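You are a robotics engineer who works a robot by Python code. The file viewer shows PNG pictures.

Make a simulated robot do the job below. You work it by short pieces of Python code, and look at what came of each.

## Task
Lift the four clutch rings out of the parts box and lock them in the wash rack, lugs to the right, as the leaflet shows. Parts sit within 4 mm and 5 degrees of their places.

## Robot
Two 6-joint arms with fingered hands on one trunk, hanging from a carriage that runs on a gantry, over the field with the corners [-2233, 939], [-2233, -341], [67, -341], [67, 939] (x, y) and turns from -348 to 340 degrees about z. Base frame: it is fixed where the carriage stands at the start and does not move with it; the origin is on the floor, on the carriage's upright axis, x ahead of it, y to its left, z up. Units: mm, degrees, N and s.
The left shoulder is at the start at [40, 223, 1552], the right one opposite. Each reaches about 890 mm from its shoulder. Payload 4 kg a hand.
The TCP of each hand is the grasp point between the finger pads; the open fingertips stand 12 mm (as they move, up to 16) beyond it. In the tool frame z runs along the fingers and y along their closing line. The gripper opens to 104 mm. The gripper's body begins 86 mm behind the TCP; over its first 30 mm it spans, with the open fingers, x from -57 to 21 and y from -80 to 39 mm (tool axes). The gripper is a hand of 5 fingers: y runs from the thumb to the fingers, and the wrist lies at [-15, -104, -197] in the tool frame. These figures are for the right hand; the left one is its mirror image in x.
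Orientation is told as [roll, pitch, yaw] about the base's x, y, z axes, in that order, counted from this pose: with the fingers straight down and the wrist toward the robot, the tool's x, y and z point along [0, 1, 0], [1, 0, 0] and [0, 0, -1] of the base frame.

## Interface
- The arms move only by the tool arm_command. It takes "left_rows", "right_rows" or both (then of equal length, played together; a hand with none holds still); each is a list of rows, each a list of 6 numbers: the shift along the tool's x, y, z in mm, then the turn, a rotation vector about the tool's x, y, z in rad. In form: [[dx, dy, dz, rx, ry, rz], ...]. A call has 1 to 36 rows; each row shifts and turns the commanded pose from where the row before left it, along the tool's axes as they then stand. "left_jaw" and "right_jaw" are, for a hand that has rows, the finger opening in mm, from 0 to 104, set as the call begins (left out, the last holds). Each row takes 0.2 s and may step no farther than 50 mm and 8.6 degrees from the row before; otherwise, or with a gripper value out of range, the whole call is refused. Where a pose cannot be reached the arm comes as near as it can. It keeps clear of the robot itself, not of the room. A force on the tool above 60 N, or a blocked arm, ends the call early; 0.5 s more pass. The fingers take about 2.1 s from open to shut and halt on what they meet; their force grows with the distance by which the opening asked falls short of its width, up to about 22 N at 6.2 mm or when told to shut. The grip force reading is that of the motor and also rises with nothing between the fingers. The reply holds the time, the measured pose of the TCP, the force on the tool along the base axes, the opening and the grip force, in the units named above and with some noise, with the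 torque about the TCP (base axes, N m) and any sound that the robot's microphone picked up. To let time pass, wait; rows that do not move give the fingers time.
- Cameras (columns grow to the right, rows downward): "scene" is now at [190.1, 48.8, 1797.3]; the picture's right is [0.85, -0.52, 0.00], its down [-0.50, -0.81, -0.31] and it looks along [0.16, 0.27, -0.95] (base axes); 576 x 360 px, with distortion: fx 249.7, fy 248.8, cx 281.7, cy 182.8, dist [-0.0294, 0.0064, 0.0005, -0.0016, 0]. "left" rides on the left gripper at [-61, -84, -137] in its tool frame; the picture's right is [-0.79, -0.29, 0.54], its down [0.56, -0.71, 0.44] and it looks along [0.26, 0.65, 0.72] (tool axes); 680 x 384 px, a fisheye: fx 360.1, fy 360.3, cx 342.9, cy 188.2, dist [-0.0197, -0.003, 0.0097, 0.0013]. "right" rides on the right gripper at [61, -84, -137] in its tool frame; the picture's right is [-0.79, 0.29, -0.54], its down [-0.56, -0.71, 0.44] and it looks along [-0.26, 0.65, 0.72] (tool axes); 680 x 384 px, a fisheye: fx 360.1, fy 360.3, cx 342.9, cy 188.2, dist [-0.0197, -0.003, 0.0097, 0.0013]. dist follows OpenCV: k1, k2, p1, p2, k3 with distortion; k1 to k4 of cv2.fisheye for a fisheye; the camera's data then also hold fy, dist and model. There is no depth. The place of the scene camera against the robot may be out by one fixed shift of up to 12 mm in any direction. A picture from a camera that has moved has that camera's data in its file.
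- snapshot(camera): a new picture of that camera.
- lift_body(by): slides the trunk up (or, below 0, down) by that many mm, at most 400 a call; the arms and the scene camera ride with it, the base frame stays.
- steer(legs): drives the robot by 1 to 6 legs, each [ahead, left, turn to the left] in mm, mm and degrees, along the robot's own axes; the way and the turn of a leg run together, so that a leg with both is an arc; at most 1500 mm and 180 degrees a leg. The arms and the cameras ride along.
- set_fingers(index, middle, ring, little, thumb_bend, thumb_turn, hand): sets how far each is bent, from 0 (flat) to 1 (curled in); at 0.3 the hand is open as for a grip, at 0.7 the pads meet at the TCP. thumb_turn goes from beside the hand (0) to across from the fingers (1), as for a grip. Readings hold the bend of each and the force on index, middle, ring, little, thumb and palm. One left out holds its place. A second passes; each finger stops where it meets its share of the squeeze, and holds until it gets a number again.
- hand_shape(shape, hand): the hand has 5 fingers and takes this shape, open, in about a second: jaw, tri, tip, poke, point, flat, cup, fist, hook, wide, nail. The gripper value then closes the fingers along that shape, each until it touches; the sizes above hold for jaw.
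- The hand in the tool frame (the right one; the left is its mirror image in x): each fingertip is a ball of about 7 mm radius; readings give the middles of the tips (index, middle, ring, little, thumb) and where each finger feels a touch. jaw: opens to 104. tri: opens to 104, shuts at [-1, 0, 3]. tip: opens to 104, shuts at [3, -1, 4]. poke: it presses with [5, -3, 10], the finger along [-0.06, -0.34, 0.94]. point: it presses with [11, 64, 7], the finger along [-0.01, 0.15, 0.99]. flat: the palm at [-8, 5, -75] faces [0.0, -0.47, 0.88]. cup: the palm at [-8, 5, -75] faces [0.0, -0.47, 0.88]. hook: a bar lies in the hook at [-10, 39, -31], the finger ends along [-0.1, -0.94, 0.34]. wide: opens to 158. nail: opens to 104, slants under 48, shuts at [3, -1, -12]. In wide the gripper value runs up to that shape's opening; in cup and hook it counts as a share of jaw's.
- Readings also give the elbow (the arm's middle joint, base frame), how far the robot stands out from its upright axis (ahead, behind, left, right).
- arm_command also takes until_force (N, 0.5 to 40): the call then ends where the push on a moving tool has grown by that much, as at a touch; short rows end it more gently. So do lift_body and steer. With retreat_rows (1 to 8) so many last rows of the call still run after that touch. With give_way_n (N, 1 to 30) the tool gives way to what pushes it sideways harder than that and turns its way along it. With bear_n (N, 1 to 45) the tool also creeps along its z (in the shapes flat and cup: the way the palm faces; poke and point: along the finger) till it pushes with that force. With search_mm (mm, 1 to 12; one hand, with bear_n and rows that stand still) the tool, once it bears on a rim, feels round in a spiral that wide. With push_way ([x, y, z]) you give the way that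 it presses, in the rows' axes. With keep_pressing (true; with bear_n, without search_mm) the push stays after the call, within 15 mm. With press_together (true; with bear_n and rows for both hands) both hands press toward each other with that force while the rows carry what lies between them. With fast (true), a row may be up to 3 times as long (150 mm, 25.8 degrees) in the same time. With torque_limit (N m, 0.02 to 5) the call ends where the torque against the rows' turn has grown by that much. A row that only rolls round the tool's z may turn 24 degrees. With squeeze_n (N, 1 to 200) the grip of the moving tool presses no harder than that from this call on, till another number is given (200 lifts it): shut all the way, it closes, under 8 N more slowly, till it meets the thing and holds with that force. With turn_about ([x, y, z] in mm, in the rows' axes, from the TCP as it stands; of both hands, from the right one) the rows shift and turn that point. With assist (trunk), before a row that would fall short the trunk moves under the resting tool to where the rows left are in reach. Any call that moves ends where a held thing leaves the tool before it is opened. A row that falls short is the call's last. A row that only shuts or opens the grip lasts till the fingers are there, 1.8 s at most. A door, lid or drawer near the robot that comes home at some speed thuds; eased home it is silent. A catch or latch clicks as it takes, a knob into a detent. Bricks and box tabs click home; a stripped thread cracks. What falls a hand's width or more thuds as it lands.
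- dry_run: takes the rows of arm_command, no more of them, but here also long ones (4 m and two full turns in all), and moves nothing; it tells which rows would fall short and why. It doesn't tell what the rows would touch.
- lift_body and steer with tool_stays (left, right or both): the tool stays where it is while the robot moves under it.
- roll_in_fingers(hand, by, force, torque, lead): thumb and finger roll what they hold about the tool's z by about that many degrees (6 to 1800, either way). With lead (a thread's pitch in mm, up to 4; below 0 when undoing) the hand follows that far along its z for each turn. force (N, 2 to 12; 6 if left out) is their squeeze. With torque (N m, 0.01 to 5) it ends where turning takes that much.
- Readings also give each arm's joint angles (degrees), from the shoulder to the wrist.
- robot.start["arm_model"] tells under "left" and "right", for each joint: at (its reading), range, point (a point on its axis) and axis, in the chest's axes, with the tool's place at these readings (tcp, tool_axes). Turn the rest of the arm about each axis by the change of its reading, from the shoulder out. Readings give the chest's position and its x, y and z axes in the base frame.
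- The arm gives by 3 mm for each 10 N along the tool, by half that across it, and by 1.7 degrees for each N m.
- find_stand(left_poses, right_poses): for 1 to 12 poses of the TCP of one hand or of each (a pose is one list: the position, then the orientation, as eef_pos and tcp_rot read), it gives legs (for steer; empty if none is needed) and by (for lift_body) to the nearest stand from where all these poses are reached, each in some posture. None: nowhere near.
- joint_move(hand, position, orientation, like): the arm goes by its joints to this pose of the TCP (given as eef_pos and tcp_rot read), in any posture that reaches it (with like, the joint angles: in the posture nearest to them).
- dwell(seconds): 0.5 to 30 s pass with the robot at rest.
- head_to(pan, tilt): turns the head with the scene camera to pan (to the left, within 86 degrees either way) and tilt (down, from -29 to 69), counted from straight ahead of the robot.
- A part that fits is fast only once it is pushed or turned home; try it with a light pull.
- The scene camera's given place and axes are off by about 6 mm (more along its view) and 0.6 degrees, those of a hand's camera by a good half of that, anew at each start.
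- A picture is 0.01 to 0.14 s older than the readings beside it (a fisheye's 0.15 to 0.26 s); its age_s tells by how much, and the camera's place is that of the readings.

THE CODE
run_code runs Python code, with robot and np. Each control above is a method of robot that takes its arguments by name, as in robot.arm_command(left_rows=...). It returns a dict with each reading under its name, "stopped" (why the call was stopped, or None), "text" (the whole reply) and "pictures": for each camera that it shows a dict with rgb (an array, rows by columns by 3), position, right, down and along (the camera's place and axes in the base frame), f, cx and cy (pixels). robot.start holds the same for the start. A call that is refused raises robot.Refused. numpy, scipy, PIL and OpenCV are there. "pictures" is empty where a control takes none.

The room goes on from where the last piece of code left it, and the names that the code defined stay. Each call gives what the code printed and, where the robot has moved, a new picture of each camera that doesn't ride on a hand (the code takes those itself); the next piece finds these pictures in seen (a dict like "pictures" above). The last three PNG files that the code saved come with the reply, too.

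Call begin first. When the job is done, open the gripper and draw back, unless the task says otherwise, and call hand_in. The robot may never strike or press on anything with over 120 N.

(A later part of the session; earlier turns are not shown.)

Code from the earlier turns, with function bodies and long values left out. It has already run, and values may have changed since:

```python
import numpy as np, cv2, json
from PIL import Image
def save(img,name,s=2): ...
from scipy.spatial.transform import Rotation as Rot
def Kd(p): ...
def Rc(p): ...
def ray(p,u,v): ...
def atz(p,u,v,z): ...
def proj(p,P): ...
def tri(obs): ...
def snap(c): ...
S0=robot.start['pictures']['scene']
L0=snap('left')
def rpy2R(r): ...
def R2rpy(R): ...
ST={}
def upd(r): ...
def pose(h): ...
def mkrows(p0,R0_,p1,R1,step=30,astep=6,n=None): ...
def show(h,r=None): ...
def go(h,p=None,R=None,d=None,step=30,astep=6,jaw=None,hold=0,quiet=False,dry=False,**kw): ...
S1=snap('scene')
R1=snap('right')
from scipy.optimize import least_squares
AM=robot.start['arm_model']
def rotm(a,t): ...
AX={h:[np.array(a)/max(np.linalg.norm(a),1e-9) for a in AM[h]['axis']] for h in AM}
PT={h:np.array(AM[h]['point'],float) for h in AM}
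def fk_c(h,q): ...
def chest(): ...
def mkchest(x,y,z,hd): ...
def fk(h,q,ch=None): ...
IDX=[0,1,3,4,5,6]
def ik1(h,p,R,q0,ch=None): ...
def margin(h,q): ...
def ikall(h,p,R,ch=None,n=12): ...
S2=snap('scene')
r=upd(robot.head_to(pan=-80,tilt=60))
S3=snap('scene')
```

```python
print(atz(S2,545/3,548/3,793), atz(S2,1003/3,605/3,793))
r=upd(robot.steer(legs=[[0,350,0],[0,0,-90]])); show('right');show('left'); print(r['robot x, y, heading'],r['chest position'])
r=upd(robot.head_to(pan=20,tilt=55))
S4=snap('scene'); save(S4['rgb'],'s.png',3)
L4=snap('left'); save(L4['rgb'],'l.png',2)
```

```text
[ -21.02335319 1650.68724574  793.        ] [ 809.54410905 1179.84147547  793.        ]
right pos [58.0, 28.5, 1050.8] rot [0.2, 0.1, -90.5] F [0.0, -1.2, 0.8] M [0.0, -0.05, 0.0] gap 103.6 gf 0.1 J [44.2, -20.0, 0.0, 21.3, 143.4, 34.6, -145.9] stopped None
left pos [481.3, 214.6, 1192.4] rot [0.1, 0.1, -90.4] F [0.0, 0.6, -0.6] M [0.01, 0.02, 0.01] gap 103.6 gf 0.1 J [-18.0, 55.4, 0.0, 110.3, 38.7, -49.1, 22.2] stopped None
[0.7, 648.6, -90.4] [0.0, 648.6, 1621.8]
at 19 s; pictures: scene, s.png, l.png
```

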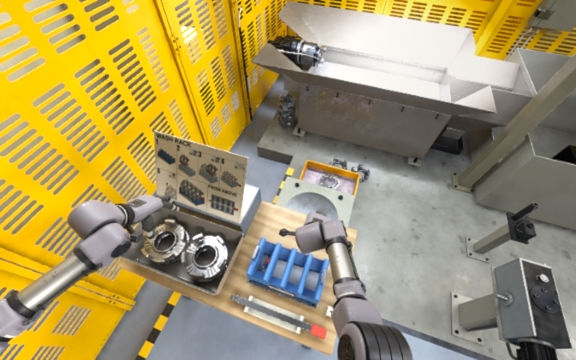

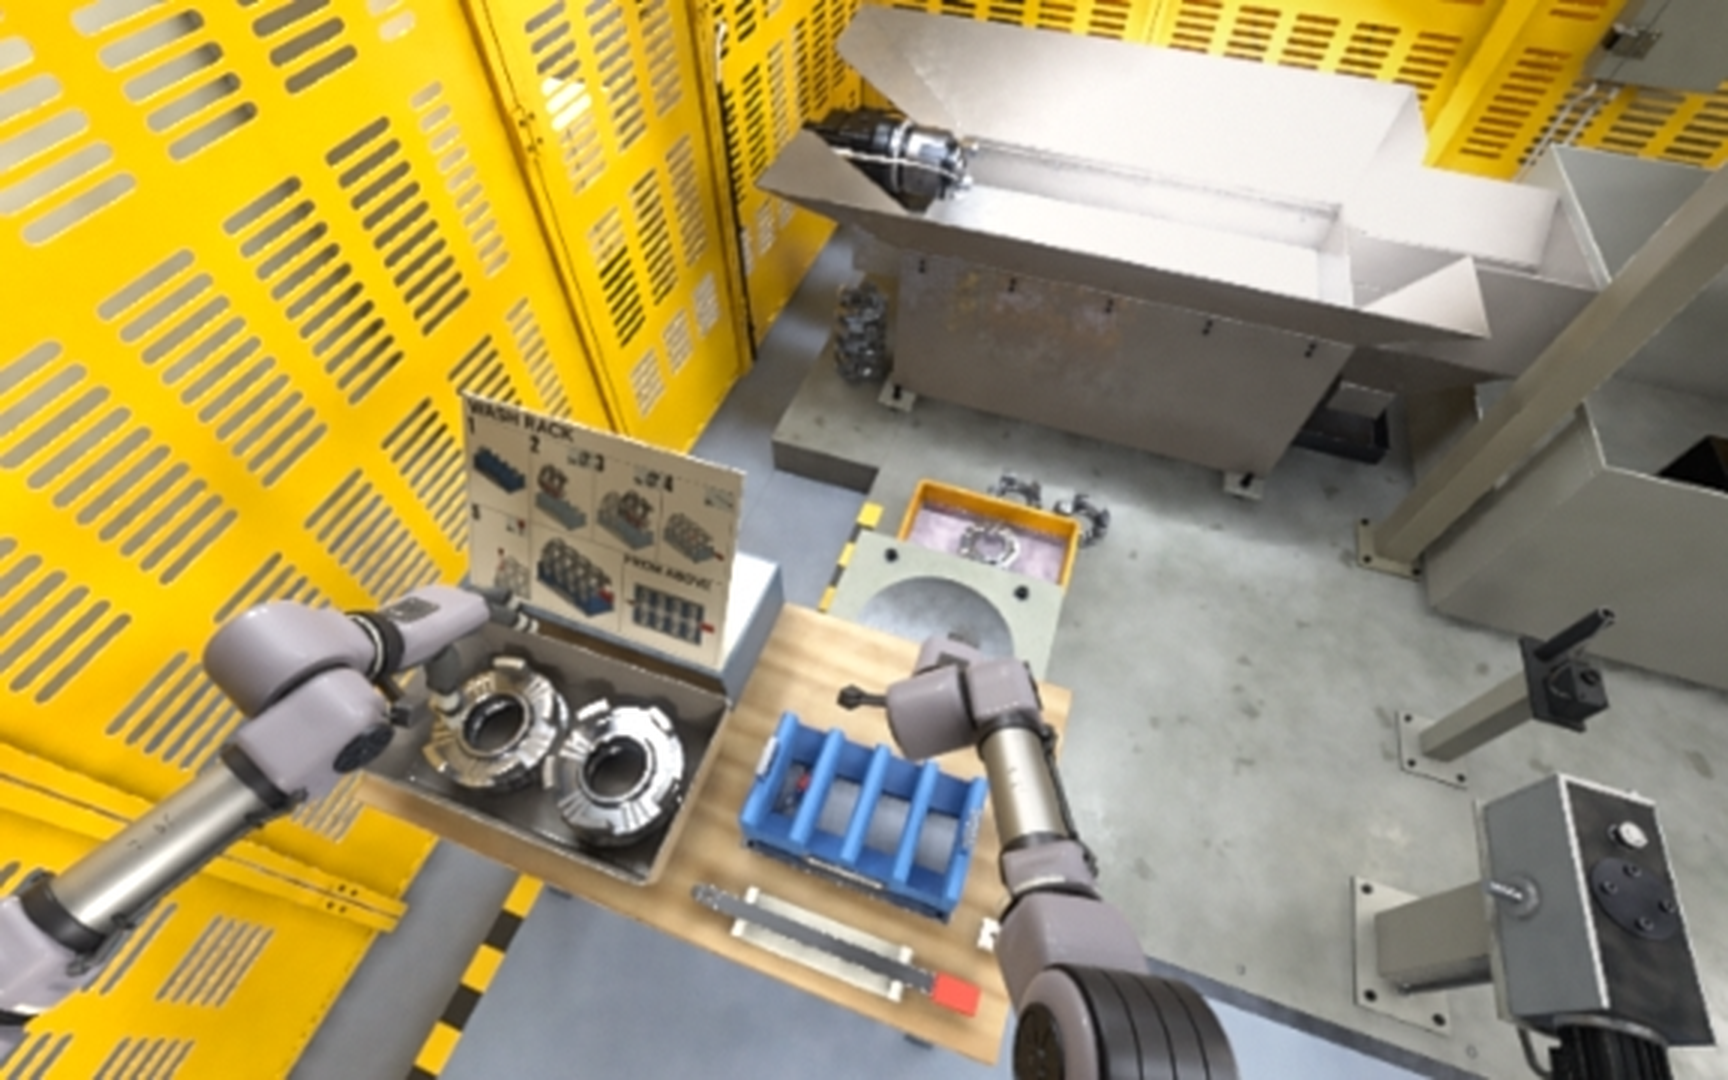

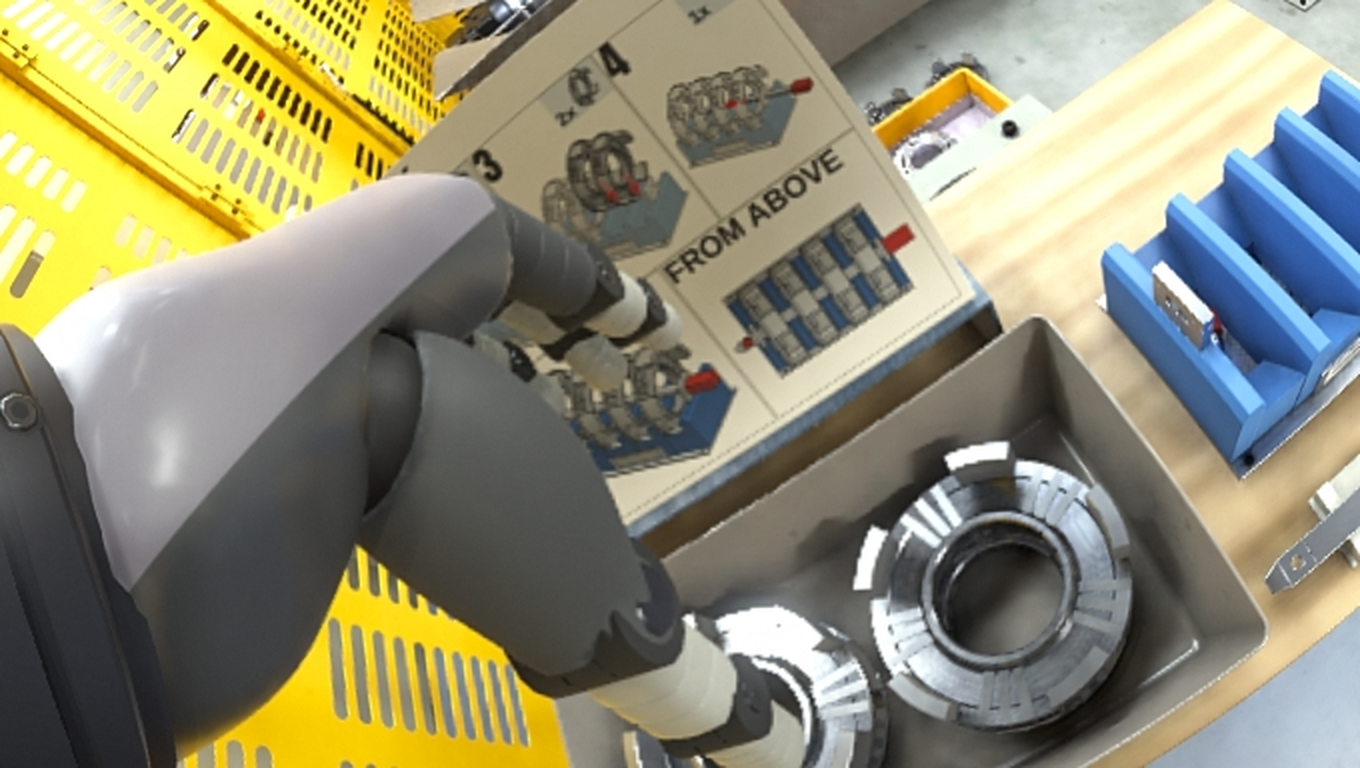

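```python
TL=tri([(S1,848/3,445/3),(S3,374/3,516/3),(S4,460/3,392/3),(S0,1545/3,605/3)]);print(TL)
TR=tri([(S1,1083/3,697/3),(S3,740/3,578/3),(S4,746/3,474/3)]);print(TR)
BR=tri([(S1,950/3,838/3),(S4,718/3,668/3),(L4,978/2,295/2),(S0,980/3,735/3)]);print(BR)
TL,TR,BR=TL[0],TR[0],BR[0]
ex=(TR-TL);ey=(BR-TR);nrm=np.cross(ex,ey);nrm/=np.linalg.norm(nrm);nrm*=np.sign(nrm[1]);print(ex,ey,nrm)
CAM={'left':(np.array([-61,-84,-137.]),),'right':(np.array([61,-84,-137.]),)}
def camT(h,p):
    pp,R=pose(h); return R.T@(p['position']-pp),R.T@Rc(p)
CAM['left']=camT('left',L4); CAM['right']=camT('right',snap('right'));print(CAM)
def toolfromcam(h,cpos,Rcam):
    t,Rr=CAM[h];R=Rcam@Rr.T;return cpos-R@t,R
def lookpose(h,target,cpos,uv=(500,190),roll=0,up=(0,0,1)):
    # tool pose so that target appears at pixel uv from camera position cpos
    z=np.array(target,float)-cpos;z/=np.linalg.norm(z);x=np.cross(z,up);x/=np.linalg.norm(x);y=np.cross(z,x)
    A=np.stack([x,y,z],1)@rotm([0,0,1],np.radians(roll))
    a=(uv[0]-342.9)/360.1;b=(uv[1]-188.2)/360.3;th=np.hypot(a,b)
    B=rotm(np.array([-b,a,0])/max(th,1e-9),th)
    return toolfromcam(h,np.array(cpos,float),A@B.T)
def rectify(p,o,ex,ey,W,H):
    u,v=np.meshgrid((np.arange(W)+.5)/W,(np.arange(H)+.5)/H)
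    P=o+u[...,None]*ex+v[...,None]*ey
    m=proj(p,P.reshape(-1,3)).reshape(H,W,2).astype(np.float32)
    return cv2.remap(p['rgb'],m[...,0],m[...,1],cv2.INTER_CUBIC)
C=TL+ex*.5+ey*.5
for roll in(0,20,35):
    p,R=lookpose('left',C,C+nrm*330,uv=(490,190),roll=roll)
    q,e=ik1('left',p,R,ST['left_joint angles']);print(p.round(),R2rpy(R).round(),q.round(),e)
```

```text
(array([ 780.5, -135.9, 1171.5]), [[-1.2, -1.7], [0.1, -1.8], [0.4, -0.3], [-6.1, 0.2]])
(array([ 344.6, -122.3, 1180.4]), [[-1.3, 0.1], [0.9, -0.5], [0.0, -0.4]])
(array([350.4,  19.4, 917.8]), [[-3.3, 0.8], [1.4, -1.6], [-1.9, -0.2], [-0.7, 1.1]])
[-435.9   13.6    8.9] [   5.8  141.7 -262.6] [0.03712993 0.87910128 0.47518661]
{'left': (array([ -61.64345886,  -83.57000172, -138.40779888]), array([[-0.78958559,  0.55782448,  0.2554647 ],
       [-0.28950135, -0.70591683,  0.64642353],
       [ 0.54092274,  0.43647425,  0.71894696]])), 'right': (array([  62.70262336,  -84.78660166, -136.34299836]), array([[-0.78705888, -0.55983914, -0.25891004],
       [ 0.28783822, -0.70468654,  0.64862407],
       [-0.54557771,  0.43595414,  0.71571824]]))}
[ 638.  108. 1096.] [-30. -23. -58.] [ 29.  43.   0.  20. 127. -35. -72.] 0.8046309500101445
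[ 646.   96. 1118.] [-12. -31. -76.] [ 25.  45.   0.  30. 125. -33. -84.] 9.004112994715851e-13
[ 645.   87. 1135.] [  4. -33. -91.] [ 22.  46.   0.  39. 122. -31. -92.] 4.5267957312723937e-13
at 19 s; pictures: none, as the robot has not moved
```

```python
p,R=lookpose('left',C,C+nrm*340,uv=(490,190),roll=35)
go('left',p,R,jaw=30,hold=2)
L5=snap('left'); save(L5['rgb'],'l.png',2)
Image.fromarray(rectify(L5,TL,ex,ey,1500,1030)).save('leaf.png')
```

```text
left pos [644.9, 95.3, 1142.6] rot [3.6, -33.2, -91.1] F [0.4, -0.1, -0.1] M [0.0, -0.02, -0.01] gap 29.2 gf 0.0 J [16.7, 47.0, 0.0, 45.8, 121.7, -28.6, -87.4] stopped None
at 21 s; pictures: scene, l.png, leaf.png
```

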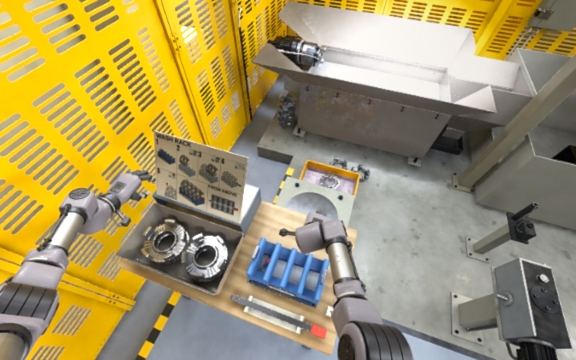

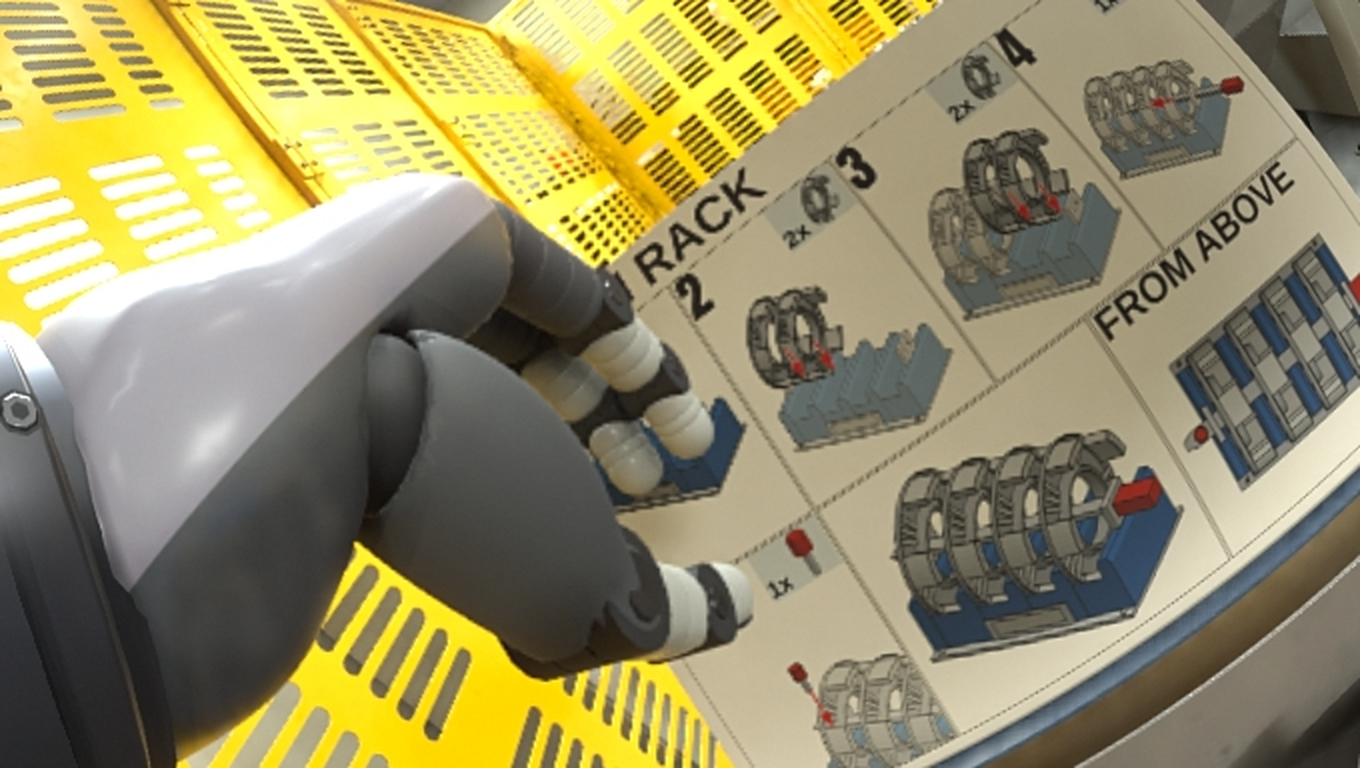

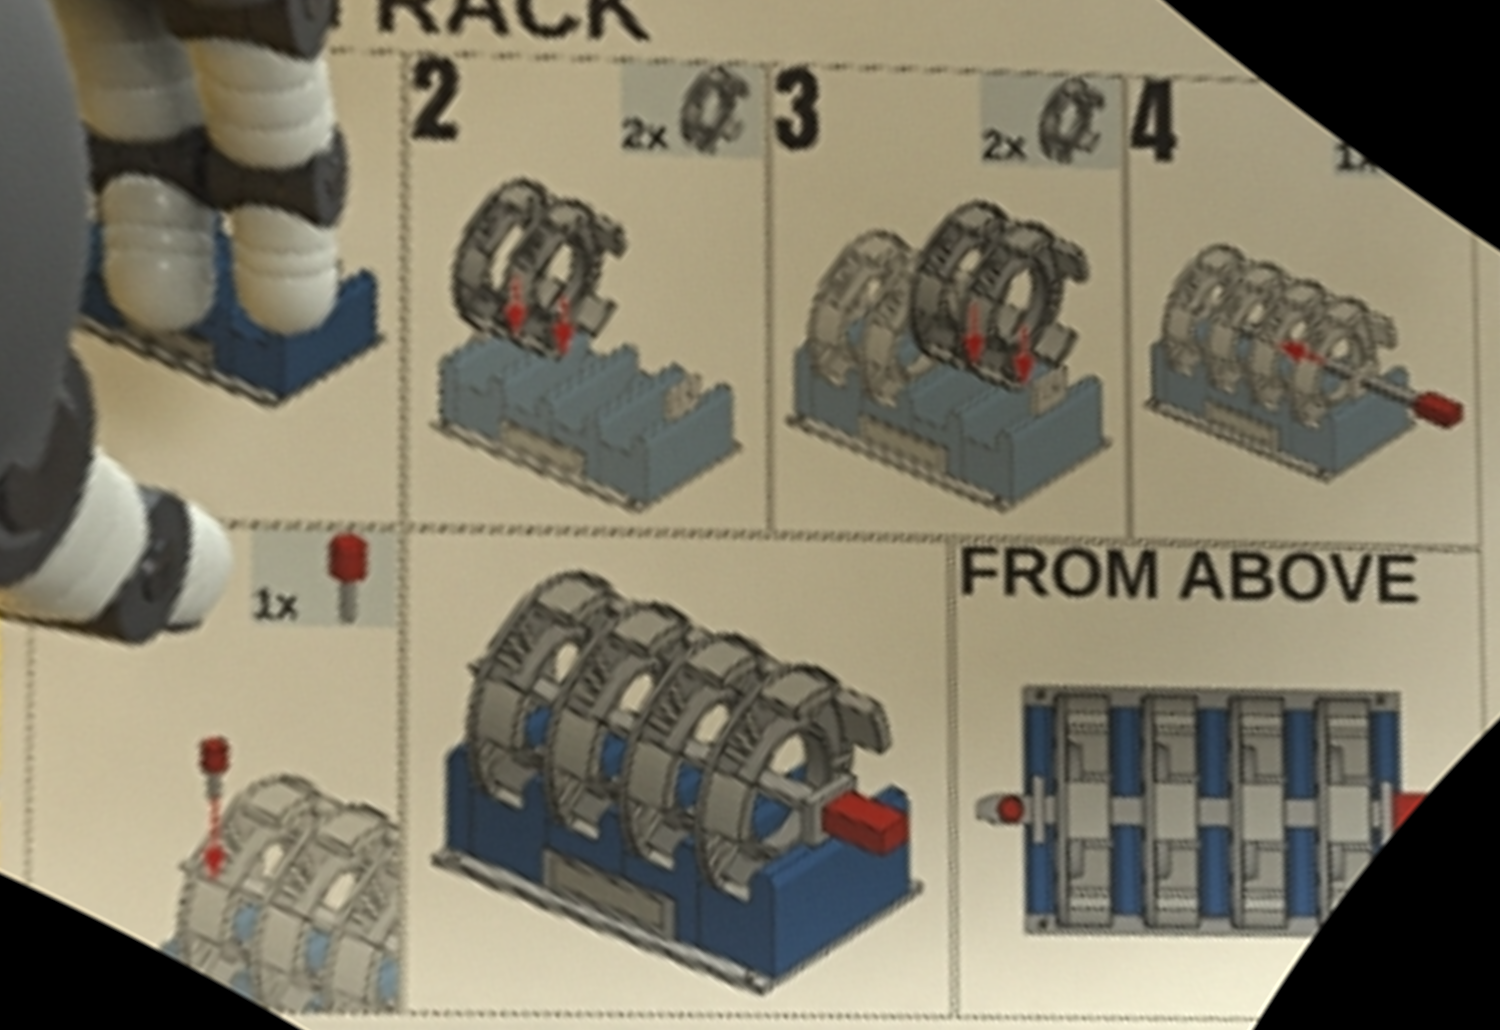

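```python
def leafview(u,v,dist=260,w=0.5,h=0.55,name='leaf.png'):
    T=TL+ex*u+ey*v
    p,R=lookpose('left',T,T+nrm*dist,uv=(490,190),roll=35)
    q,e=ik1('left',p,R,ST['left_joint angles']);print(p.round(),q.round(),round(e,1),'clear',((p-TL)@nrm).round())
    if e>2: return
    go('left',p,R,hold=2)
    L=snap('left')
    Image.fromarray(rectify(L,T-ex*w/2-ey*h/2,ex*w,ey*h,int(2800*w),int(1920*h))).save(name);return L
La=leafview(0.2,0.5,300,w=.5,h=1.0,name='a.png')
Lb=leafview(0.48,0.72,270,name='b.png')
Lc=leafview(0.8,0.72,270,name='c.png')
```

```text
[ 775.   57. 1118.] [ 36.  48.   0.  21. 116. -34. -96.] 91.6 clear 144.0
[ 653.   65. 1049.] [  31.   40.    0.   20.  127.  -33. -110.] 53.8 clear 114.0
[ 514.   70. 1051.] [ 16.  32.   0.  48. 122. -19. -99.] 0.0 clear 114.0
left pos [513.0, 69.7, 1048.8] rot [3.7, -33.1, -91.2] F [-0.4, 0.3, -0.7] M [-0.01, -0.01, -0.02] gap 29.2 gf 0.1 J [16.2, 32.2, 0.0, 46.2, 123.8, -19.6, -101.2] stopped None
at 23 s; pictures: scene, c.png
```

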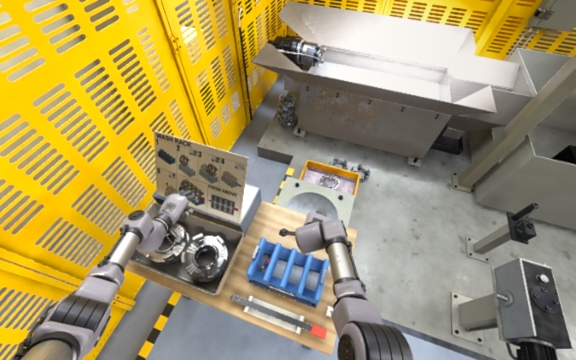

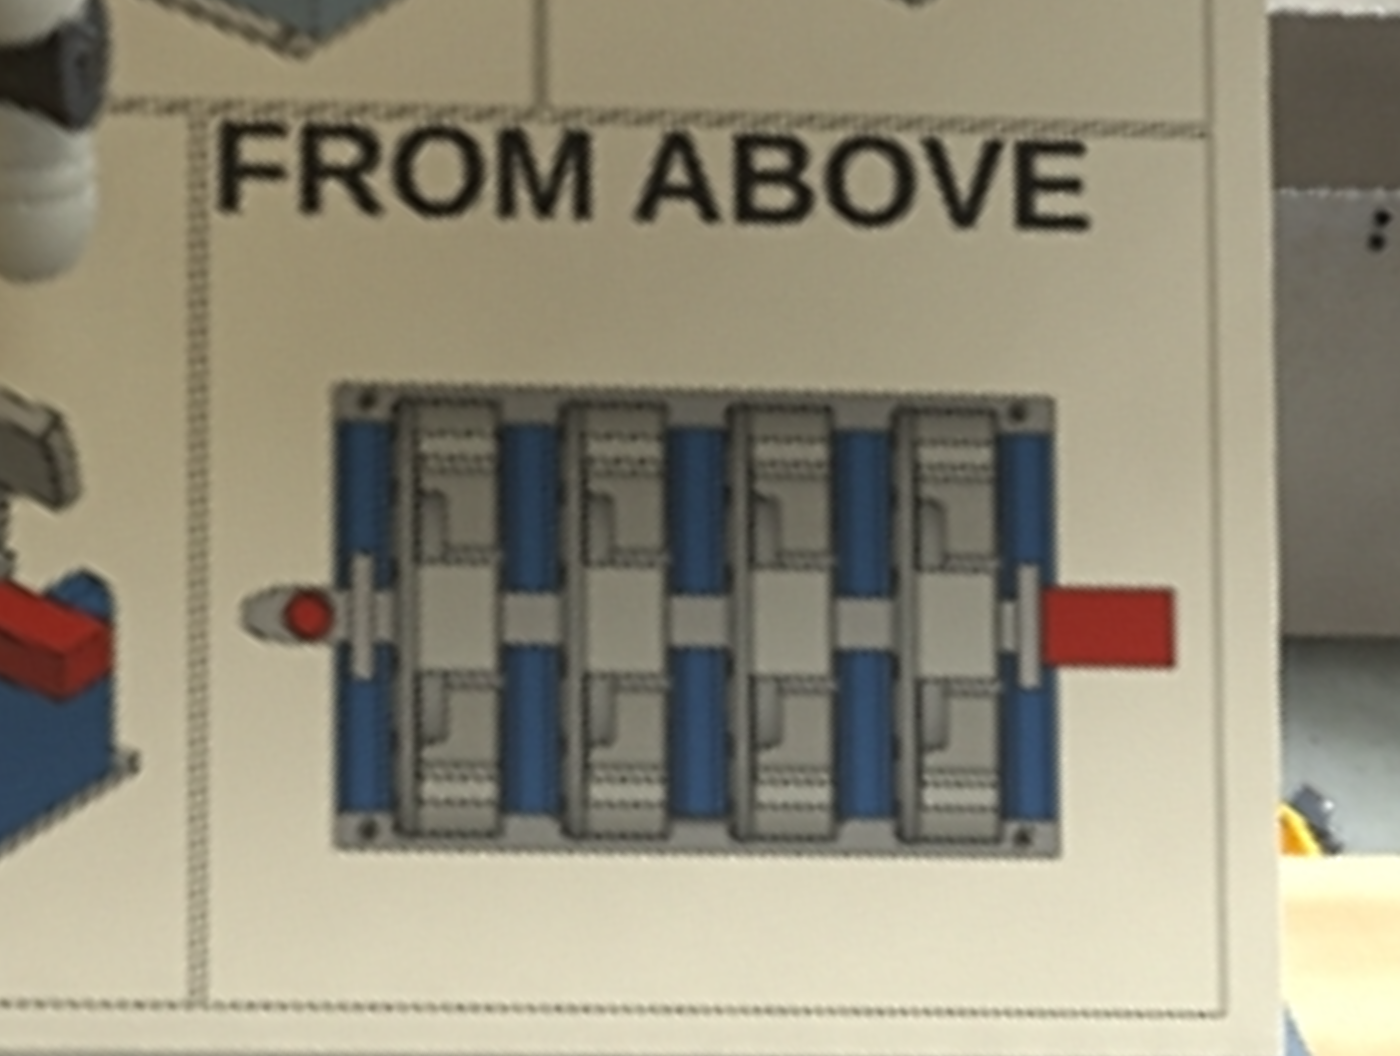

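```python
go('left',d=[0,170,80])
go('right',d=[-250,0,0]); go('right',d=[0,200,100])
r=upd(robot.steer(legs=[[130,55,0.4]]));print(r['robot x, y, heading'],r['chest position']);show('left');show('right')
La=leafview(0.2,0.5,300,w=.5,h=1.0,name='a.png')
Lb=leafview(0.48,0.72,250,name='b.png')
Lc=leafview(0.75,0.28,250,name='c.png')
```

```text
left pos [512.1, 200.3, 1110.3] rot [3.2, -33.2, -91.0] F [-0.6, 0.5, -0.2] M [0.0, -0.02, -0.02] gap 29.2 gf 0.1 J [-19.7, 36.3, 0.0, 84.6, 21.5, 4.5, 12.7] stopped None
right pos [49.7, 28.7, 1051.4] rot [0.1, 0.1, -90.5] F [-0.2, -0.4, -0.3] M [0.03, 0.0, -0.01] gap 103.6 gf 0.1 J [40.3, -19.3, 0.0, 28.5, 146.6, 36.8, -151.0] stopped None
right pos [49.6, 28.6, 1051.3] rot [0.1, 0.1, -90.5] F [0.6, 0.9, -0.7] M [-0.01, 0.04, 0.02] gap 103.6 gf 0.0 J [40.3, -19.3, 0.0, 28.5, 146.6, 36.8, -151.0] stopped None
[53.5, 523.9, -90.4] [54.2, 519.4, 1622.1]
left pos [569.4, 73.2, 1110.9] rot [3.2, -33.2, -90.6] F [-0.8, -0.6, -0.4] M [0.03, 0.0, -0.03] gap 29.2 gf 0.1 J [-19.6, 36.2, 0.0, 84.4, 21.6, 4.5, 12.5] stopped None
right pos [107.2, -101.2, 1050.4] rot [-0.1, 0.0, -90.1] F [-0.2, 0.8, -0.1] M [0.01, 0.0, 0.0] gap 103.6 gf 0.0 J [40.2, -19.3, 0.0, 28.6, 146.6, 36.8, -151.1] stopped None
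[ 775.   57. 1118.] [ 22.  43.   0.   5. -31.  53.  51.] 19.9 clear 144.0
[ 652.   48. 1039.] [   9.   42.    0.   36.  149.  -35. -119.] 0.0 clear 94.0
left pos [653.0, 48.6, 1039.0] rot [3.7, -33.3, -91.0] F [0.3, 0.5, -0.6] M [0.01, -0.03, 0.0] gap 29.2 gf 0.0 J [13.4, 31.2, 0.0, 17.9, -21.2, 44.1, 39.7] stopped None
[ 532.  -11. 1157.] [ -7.  34.   0.  74. -53.   7.  83.] 0.0 clear 94.0
left pos [532.4, -11.0, 1156.9] rot [3.8, -33.2, -91.0] F [0.0, 0.8, -0.3] M [0.01, 0.0, 0.04] gap 29.2 gf 0.0 J [-6.4, 33.7, 0.0, 73.3, -52.3, 7.0, 82.4] stopped None
at 31 s; pictures: scene, b.png, c.png
```

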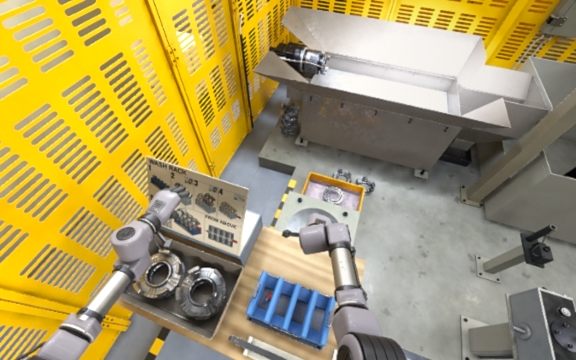

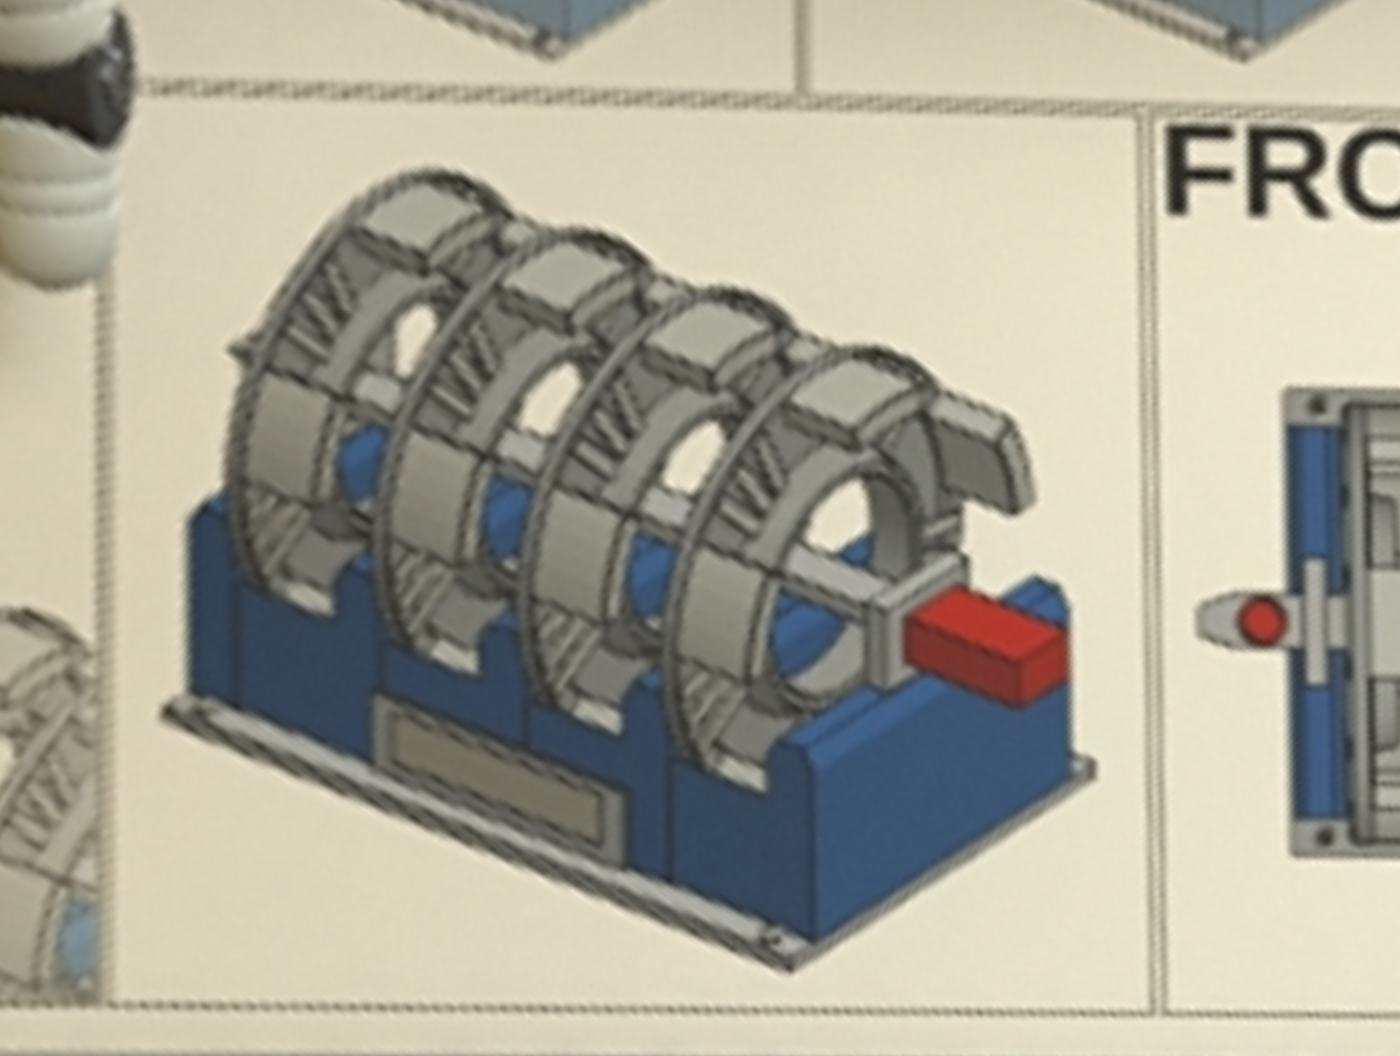

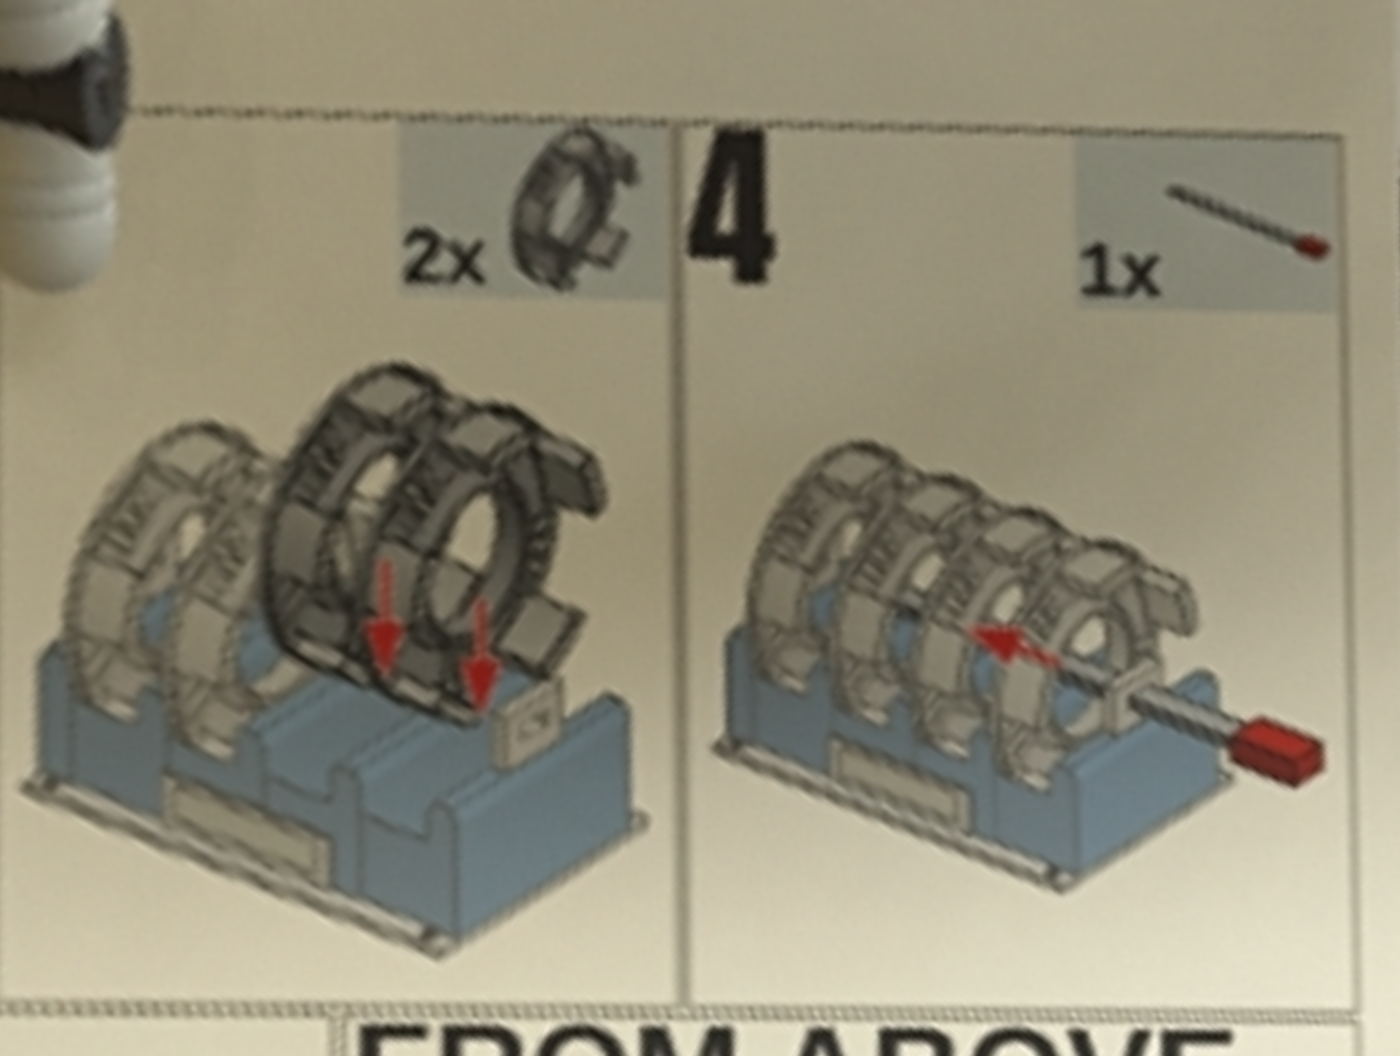

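```python
class Short(Exception): pass
def extra(r):
    keys=set(r.keys())
    return [l for l in r['text'].split('\n') if l.split(':')[0] not in keys and 'joints allow' not in l]
def go(h,p=None,R=None,d=None,step=30,astep=6,jaw=None,hold=0,quiet=False,dry=False,**kw):
    p0,R0_=pose(h)
    p1=p0+np.array(d,float) if d is not None else (p0 if p is None else np.array(p,float))
    R1=R0_ if R is None else (np.array(R) if np.ndim(R)==2 else rpy2R(R))
    rows=mkrows(p0,R0_,p1,R1,step,astep)+[[0.]*6]*hold
    if dry:
        r=robot.dry_run(**{h+'_rows':rows[:36]}); print(r['text']); return r
    for i in range(0,len(rows),36):
        a={h+'_rows':rows[i:i+36]}
        if jaw is not None: a[h+'_jaw']=jaw
        r=upd(robot.arm_command(**a,**kw))
        x=extra(r)
        if x: print(x)
        if 'out of reach' in r['text']: show(h,r); raise Short()
        if r['stopped']: break
    if not quiet: show(h,r)
    return r
r=go('right',d=[-250,0,0],dry=True)
r=go('right',d=[-250,100,100],dry=True)
print([q.round() for q in ikall('right',np.array([-200,100,1150.]),rpy2R([0,0,-90]))])
```

```text
right hand would fall short: row 5, 6, 7, 8, 9 (row 5: joint 4 at its end (1 is at the shoulder); short by 30.0 mm and 1.0 degrees; another posture of the arm reaches the last pose; with assist the robot looks for a place from which the rows are in reach)
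right fingertips at the last pose, as now bent (base frame): [[-132.0, -157.0, 1048.0], [-153.0, -158.0, 1047.0], [-174.0, -158.0, 1051.0], [-198.0, -154.0, 1069.0], [-143.0, -40.0, 1049.0]]
right hand would fall short: row 1, 2, 3, 4, 5, 6, 7, 8, 9, 10 (row 1: the arm would meet the robot's body; short by 29.0 mm and 0.0 degrees; no clear posture reaches the last pose from here; it does with the tool turned by [11.0, -11.0, 0.0] degrees about the base axes; with assist the robot looks for a place from which the rows are in reach)
right fingertips at the last pose, as now bent (base frame): [[-131.0, -57.0, 1148.0], [-152.0, -58.0, 1147.0], [-173.0, -58.0, 1151.0], [-197.0, -54.0, 1169.0], [-142.0, 60.0, 1149.0]]
[array([  -9.,   26.,    0.,  114., -161.,   66., -169.]), array([ -9.,  -4.,   0., 118.,  -3., -72.,  -2.])]
at 31 s; pictures: scene
```

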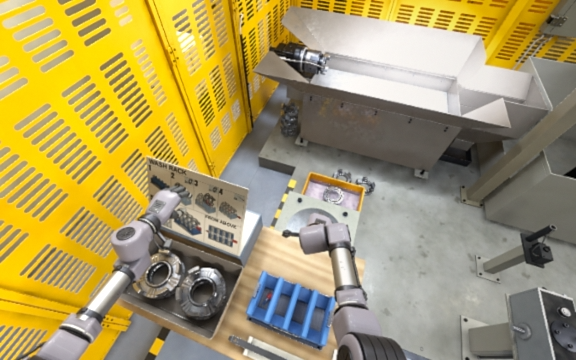

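```python
S5=seen['scene']
print('pedestal',tri([(S4,1562/3,775/3),(S5,1555/3,800/3)]) )
p=np.array([-270,60,1180.]);sol=ikall('right',p,rpy2R([0,0,-90]));print([q.round() for q in sol])
q=min(sol,key=lambda q:abs(q[4]))
def jm(h,p,R,like=None):
    a=dict(hand=h,position=[float(x) for x in p],orientation=[float(x) for x in (R2rpy(R) if np.ndim(R)==2 else R)])
    if like is not None: a['like']=[float(x) for x in like]
    r=upd(robot.joint_move(**a));x=extra(r)
    if x: print(x)
    show(h,r);return r
jm('right',p,[0,0,-90],q)
La=leafview(0.27,0.5,300,w=.6,h=1.0,name='a.png')
```

```text
pedestal (array([-2418.6, -1503.2, -1143.9]), [[-5.1, -2.1], [5.2, 2.3]])
[array([  -2.,   38.,    0.,  107., -148.,   64., -169.]), array([ -3.,  13.,   0., 115.,  10., -75.,   6.])]
right pos [-269.6, 60.1, 1179.8] rot [0.0, -0.1, -89.9] F [-0.2, 0.0, 0.1] M [-0.02, 0.01, -0.03] gap 103.7 gf 0.0 J [-2.8, 12.9, 0.0, 115.2, 10.4, -74.8, 5.5] stopped None
[ 744.   58. 1119.] [ 22.  42.   0.   5. -31.  54.  50.] 0.2 clear 144.0
left pos [742.9, 55.7, 1120.4] rot [3.4, -33.2, -91.0] F [0.1, -0.9, 0.1] M [-0.02, 0.0, 0.0] gap 29.2 gf 0.1 J [21.5, 41.5, 0.0, 6.3, -30.7, 53.4, 50.2] stopped None
at 37 s; pictures: scene, a.png
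```

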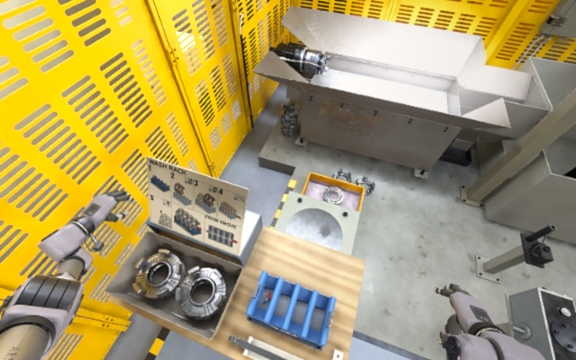

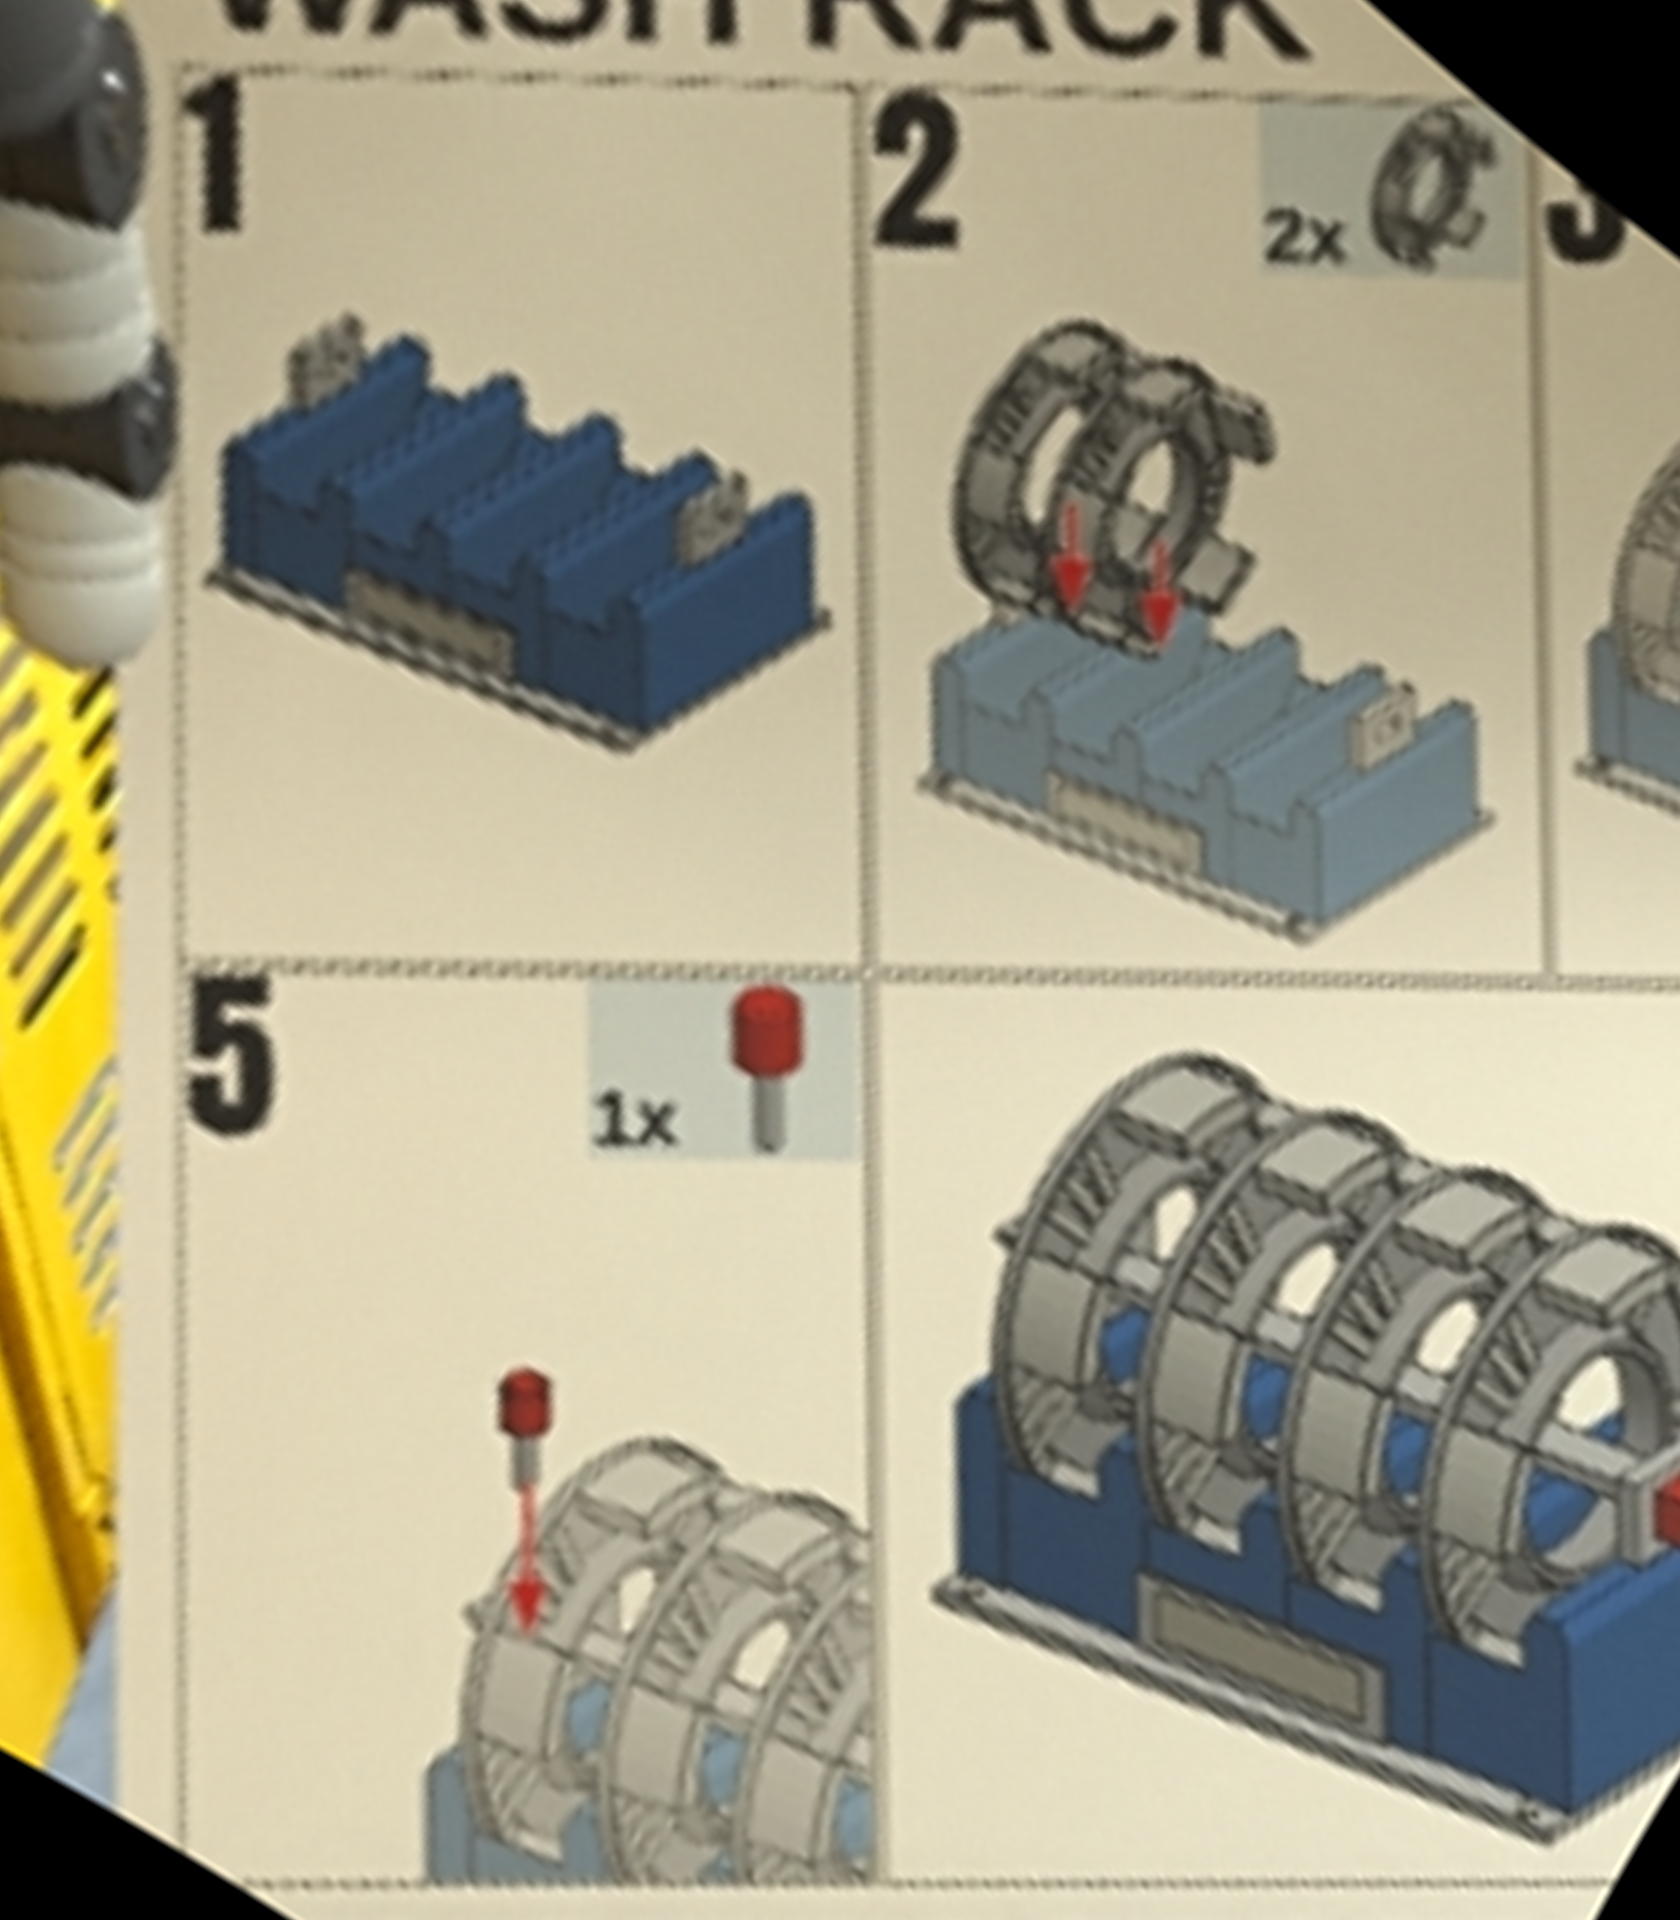

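```python
def pathq(h,poses,q0=None,ch=None,step=30,astep=6):
    q=np.array(ST[h+'_joint angles'] if q0 is None else q0,float);p0,R0_,_=fk(h,q,ch);qs=[];worst=0;jump=0
    for p1,R1 in poses:
        rv=Rot.from_matrix(R0_.T@R1).as_rotvec()
        n=int(max(1,np.ceil(np.linalg.norm(p1-p0)/step),np.ceil(np.degrees(np.linalg.norm(rv))/astep)))
        for i in range(1,n+1):
            qn,e=ik1(h,p0+(p1-p0)*i/n,R0_@Rot.from_rotvec(rv*i/n).as_matrix(),q,ch)
            worst=max(worst,e);jump=max(jump,np.abs(qn-q).max());q=qn;qs.append(q)
        p0,R0_=p1,R1
    return np.array(qs),worst,jump
go('left',d=[-170,120,30])
T=np.array([190,115,830.])
for roll in(-30,0,30,60):
    p,R=lookpose('left',T,T+np.array([40,60,300]),uv=(490,190),roll=roll,up=(0,-1,0))
    qs,w,j=pathq('left',[(p,R)]);print(roll,p.round(),R2rpy(R).round(),qs[-1].round(),round(w,1),round(j))
```

```text
left pos [571.9, 176.3, 1149.0] rot [3.7, -33.1, -90.9] F [-0.1, -0.2, -0.6] M [0.0, -0.01, -0.03] gap 29.2 gf 0.1 J [-51.8, 67.0, 0.0, 108.6, 101.9, 30.9, -41.8] stopped None
-30 [247. 206. 961.] [-10.  30. -30.] [ -16.   -2.    0.   95.  164.   67. -109.] 65.0 16
0 [274. 179. 963.] [ -9.  23. -59.] [ -12.    0.    0.   91.  164.   63. -137.] 82.5 20
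30 [283. 142. 969.] [ -4.  18. -87.] [  -6.   -0.    0.   86.  164.   60. -167.] 103.8 26
60 [273. 106. 977.] [   2.   15. -114.] [  -2.   -1.    0.   74.  160.   43. -172.] 157.0 34
at 40 s; pictures: scene
```

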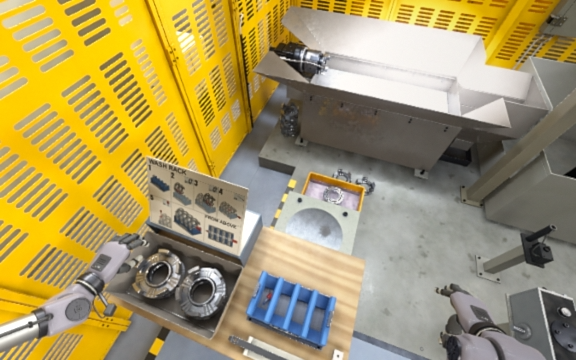

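```python
p=np.array([450,250,1130.]);sol=ikall('left',p,rpy2R([0,10,-90]));print([q.round() for q in sol])
q=min(sol,key=lambda q:q[5])
jm('left',p,[0,10,-90],q)
for roll in(-30,0,30,60):
    p,R=lookpose('left',T,T+np.array([40,60,320]),uv=(490,190),roll=roll,up=(0,-1,0))
    qs,w,j=pathq('left',[(p,R)]);print(roll,p.round(),R2rpy(R).round(),qs[-1].round(),round(w,1),round(j))
```

```text
[array([ -43.,   76.,    0.,  115., -144.,   36., -134.]), array([-44.,  48.,   0., 126.,  18., -51.,  34.])]
left pos [451.3, 250.4, 1130.1] rot [0.0, 10.1, -90.1] F [-0.5, 0.3, 0.0] M [0.0, 0.0, 0.04] gap 29.2 gf 0.0 J [-43.1, 47.0, 0.0, 126.2, 18.6, -51.6, 33.5] stopped None
-30 [248. 208. 981.] [ -9.  30. -30.] [-16. -10.   0.  94. -13. -68.  65.] 0.0 10
0 [275. 181. 983.] [ -8.  24. -59.] [-12.  -6.   0.  92.  -7. -65.  36.] 0.0 13
30 [285. 144. 989.] [ -4.  18. -86.] [ -6.  -4.   0.  89.  -2. -64.   5.] 0.0 12
60 [274. 108. 997.] [   3.   16. -114.] [ -1.  -6.   0.  86.   1. -65. -26.] 0.0 15
at 42 s; pictures: scene
```

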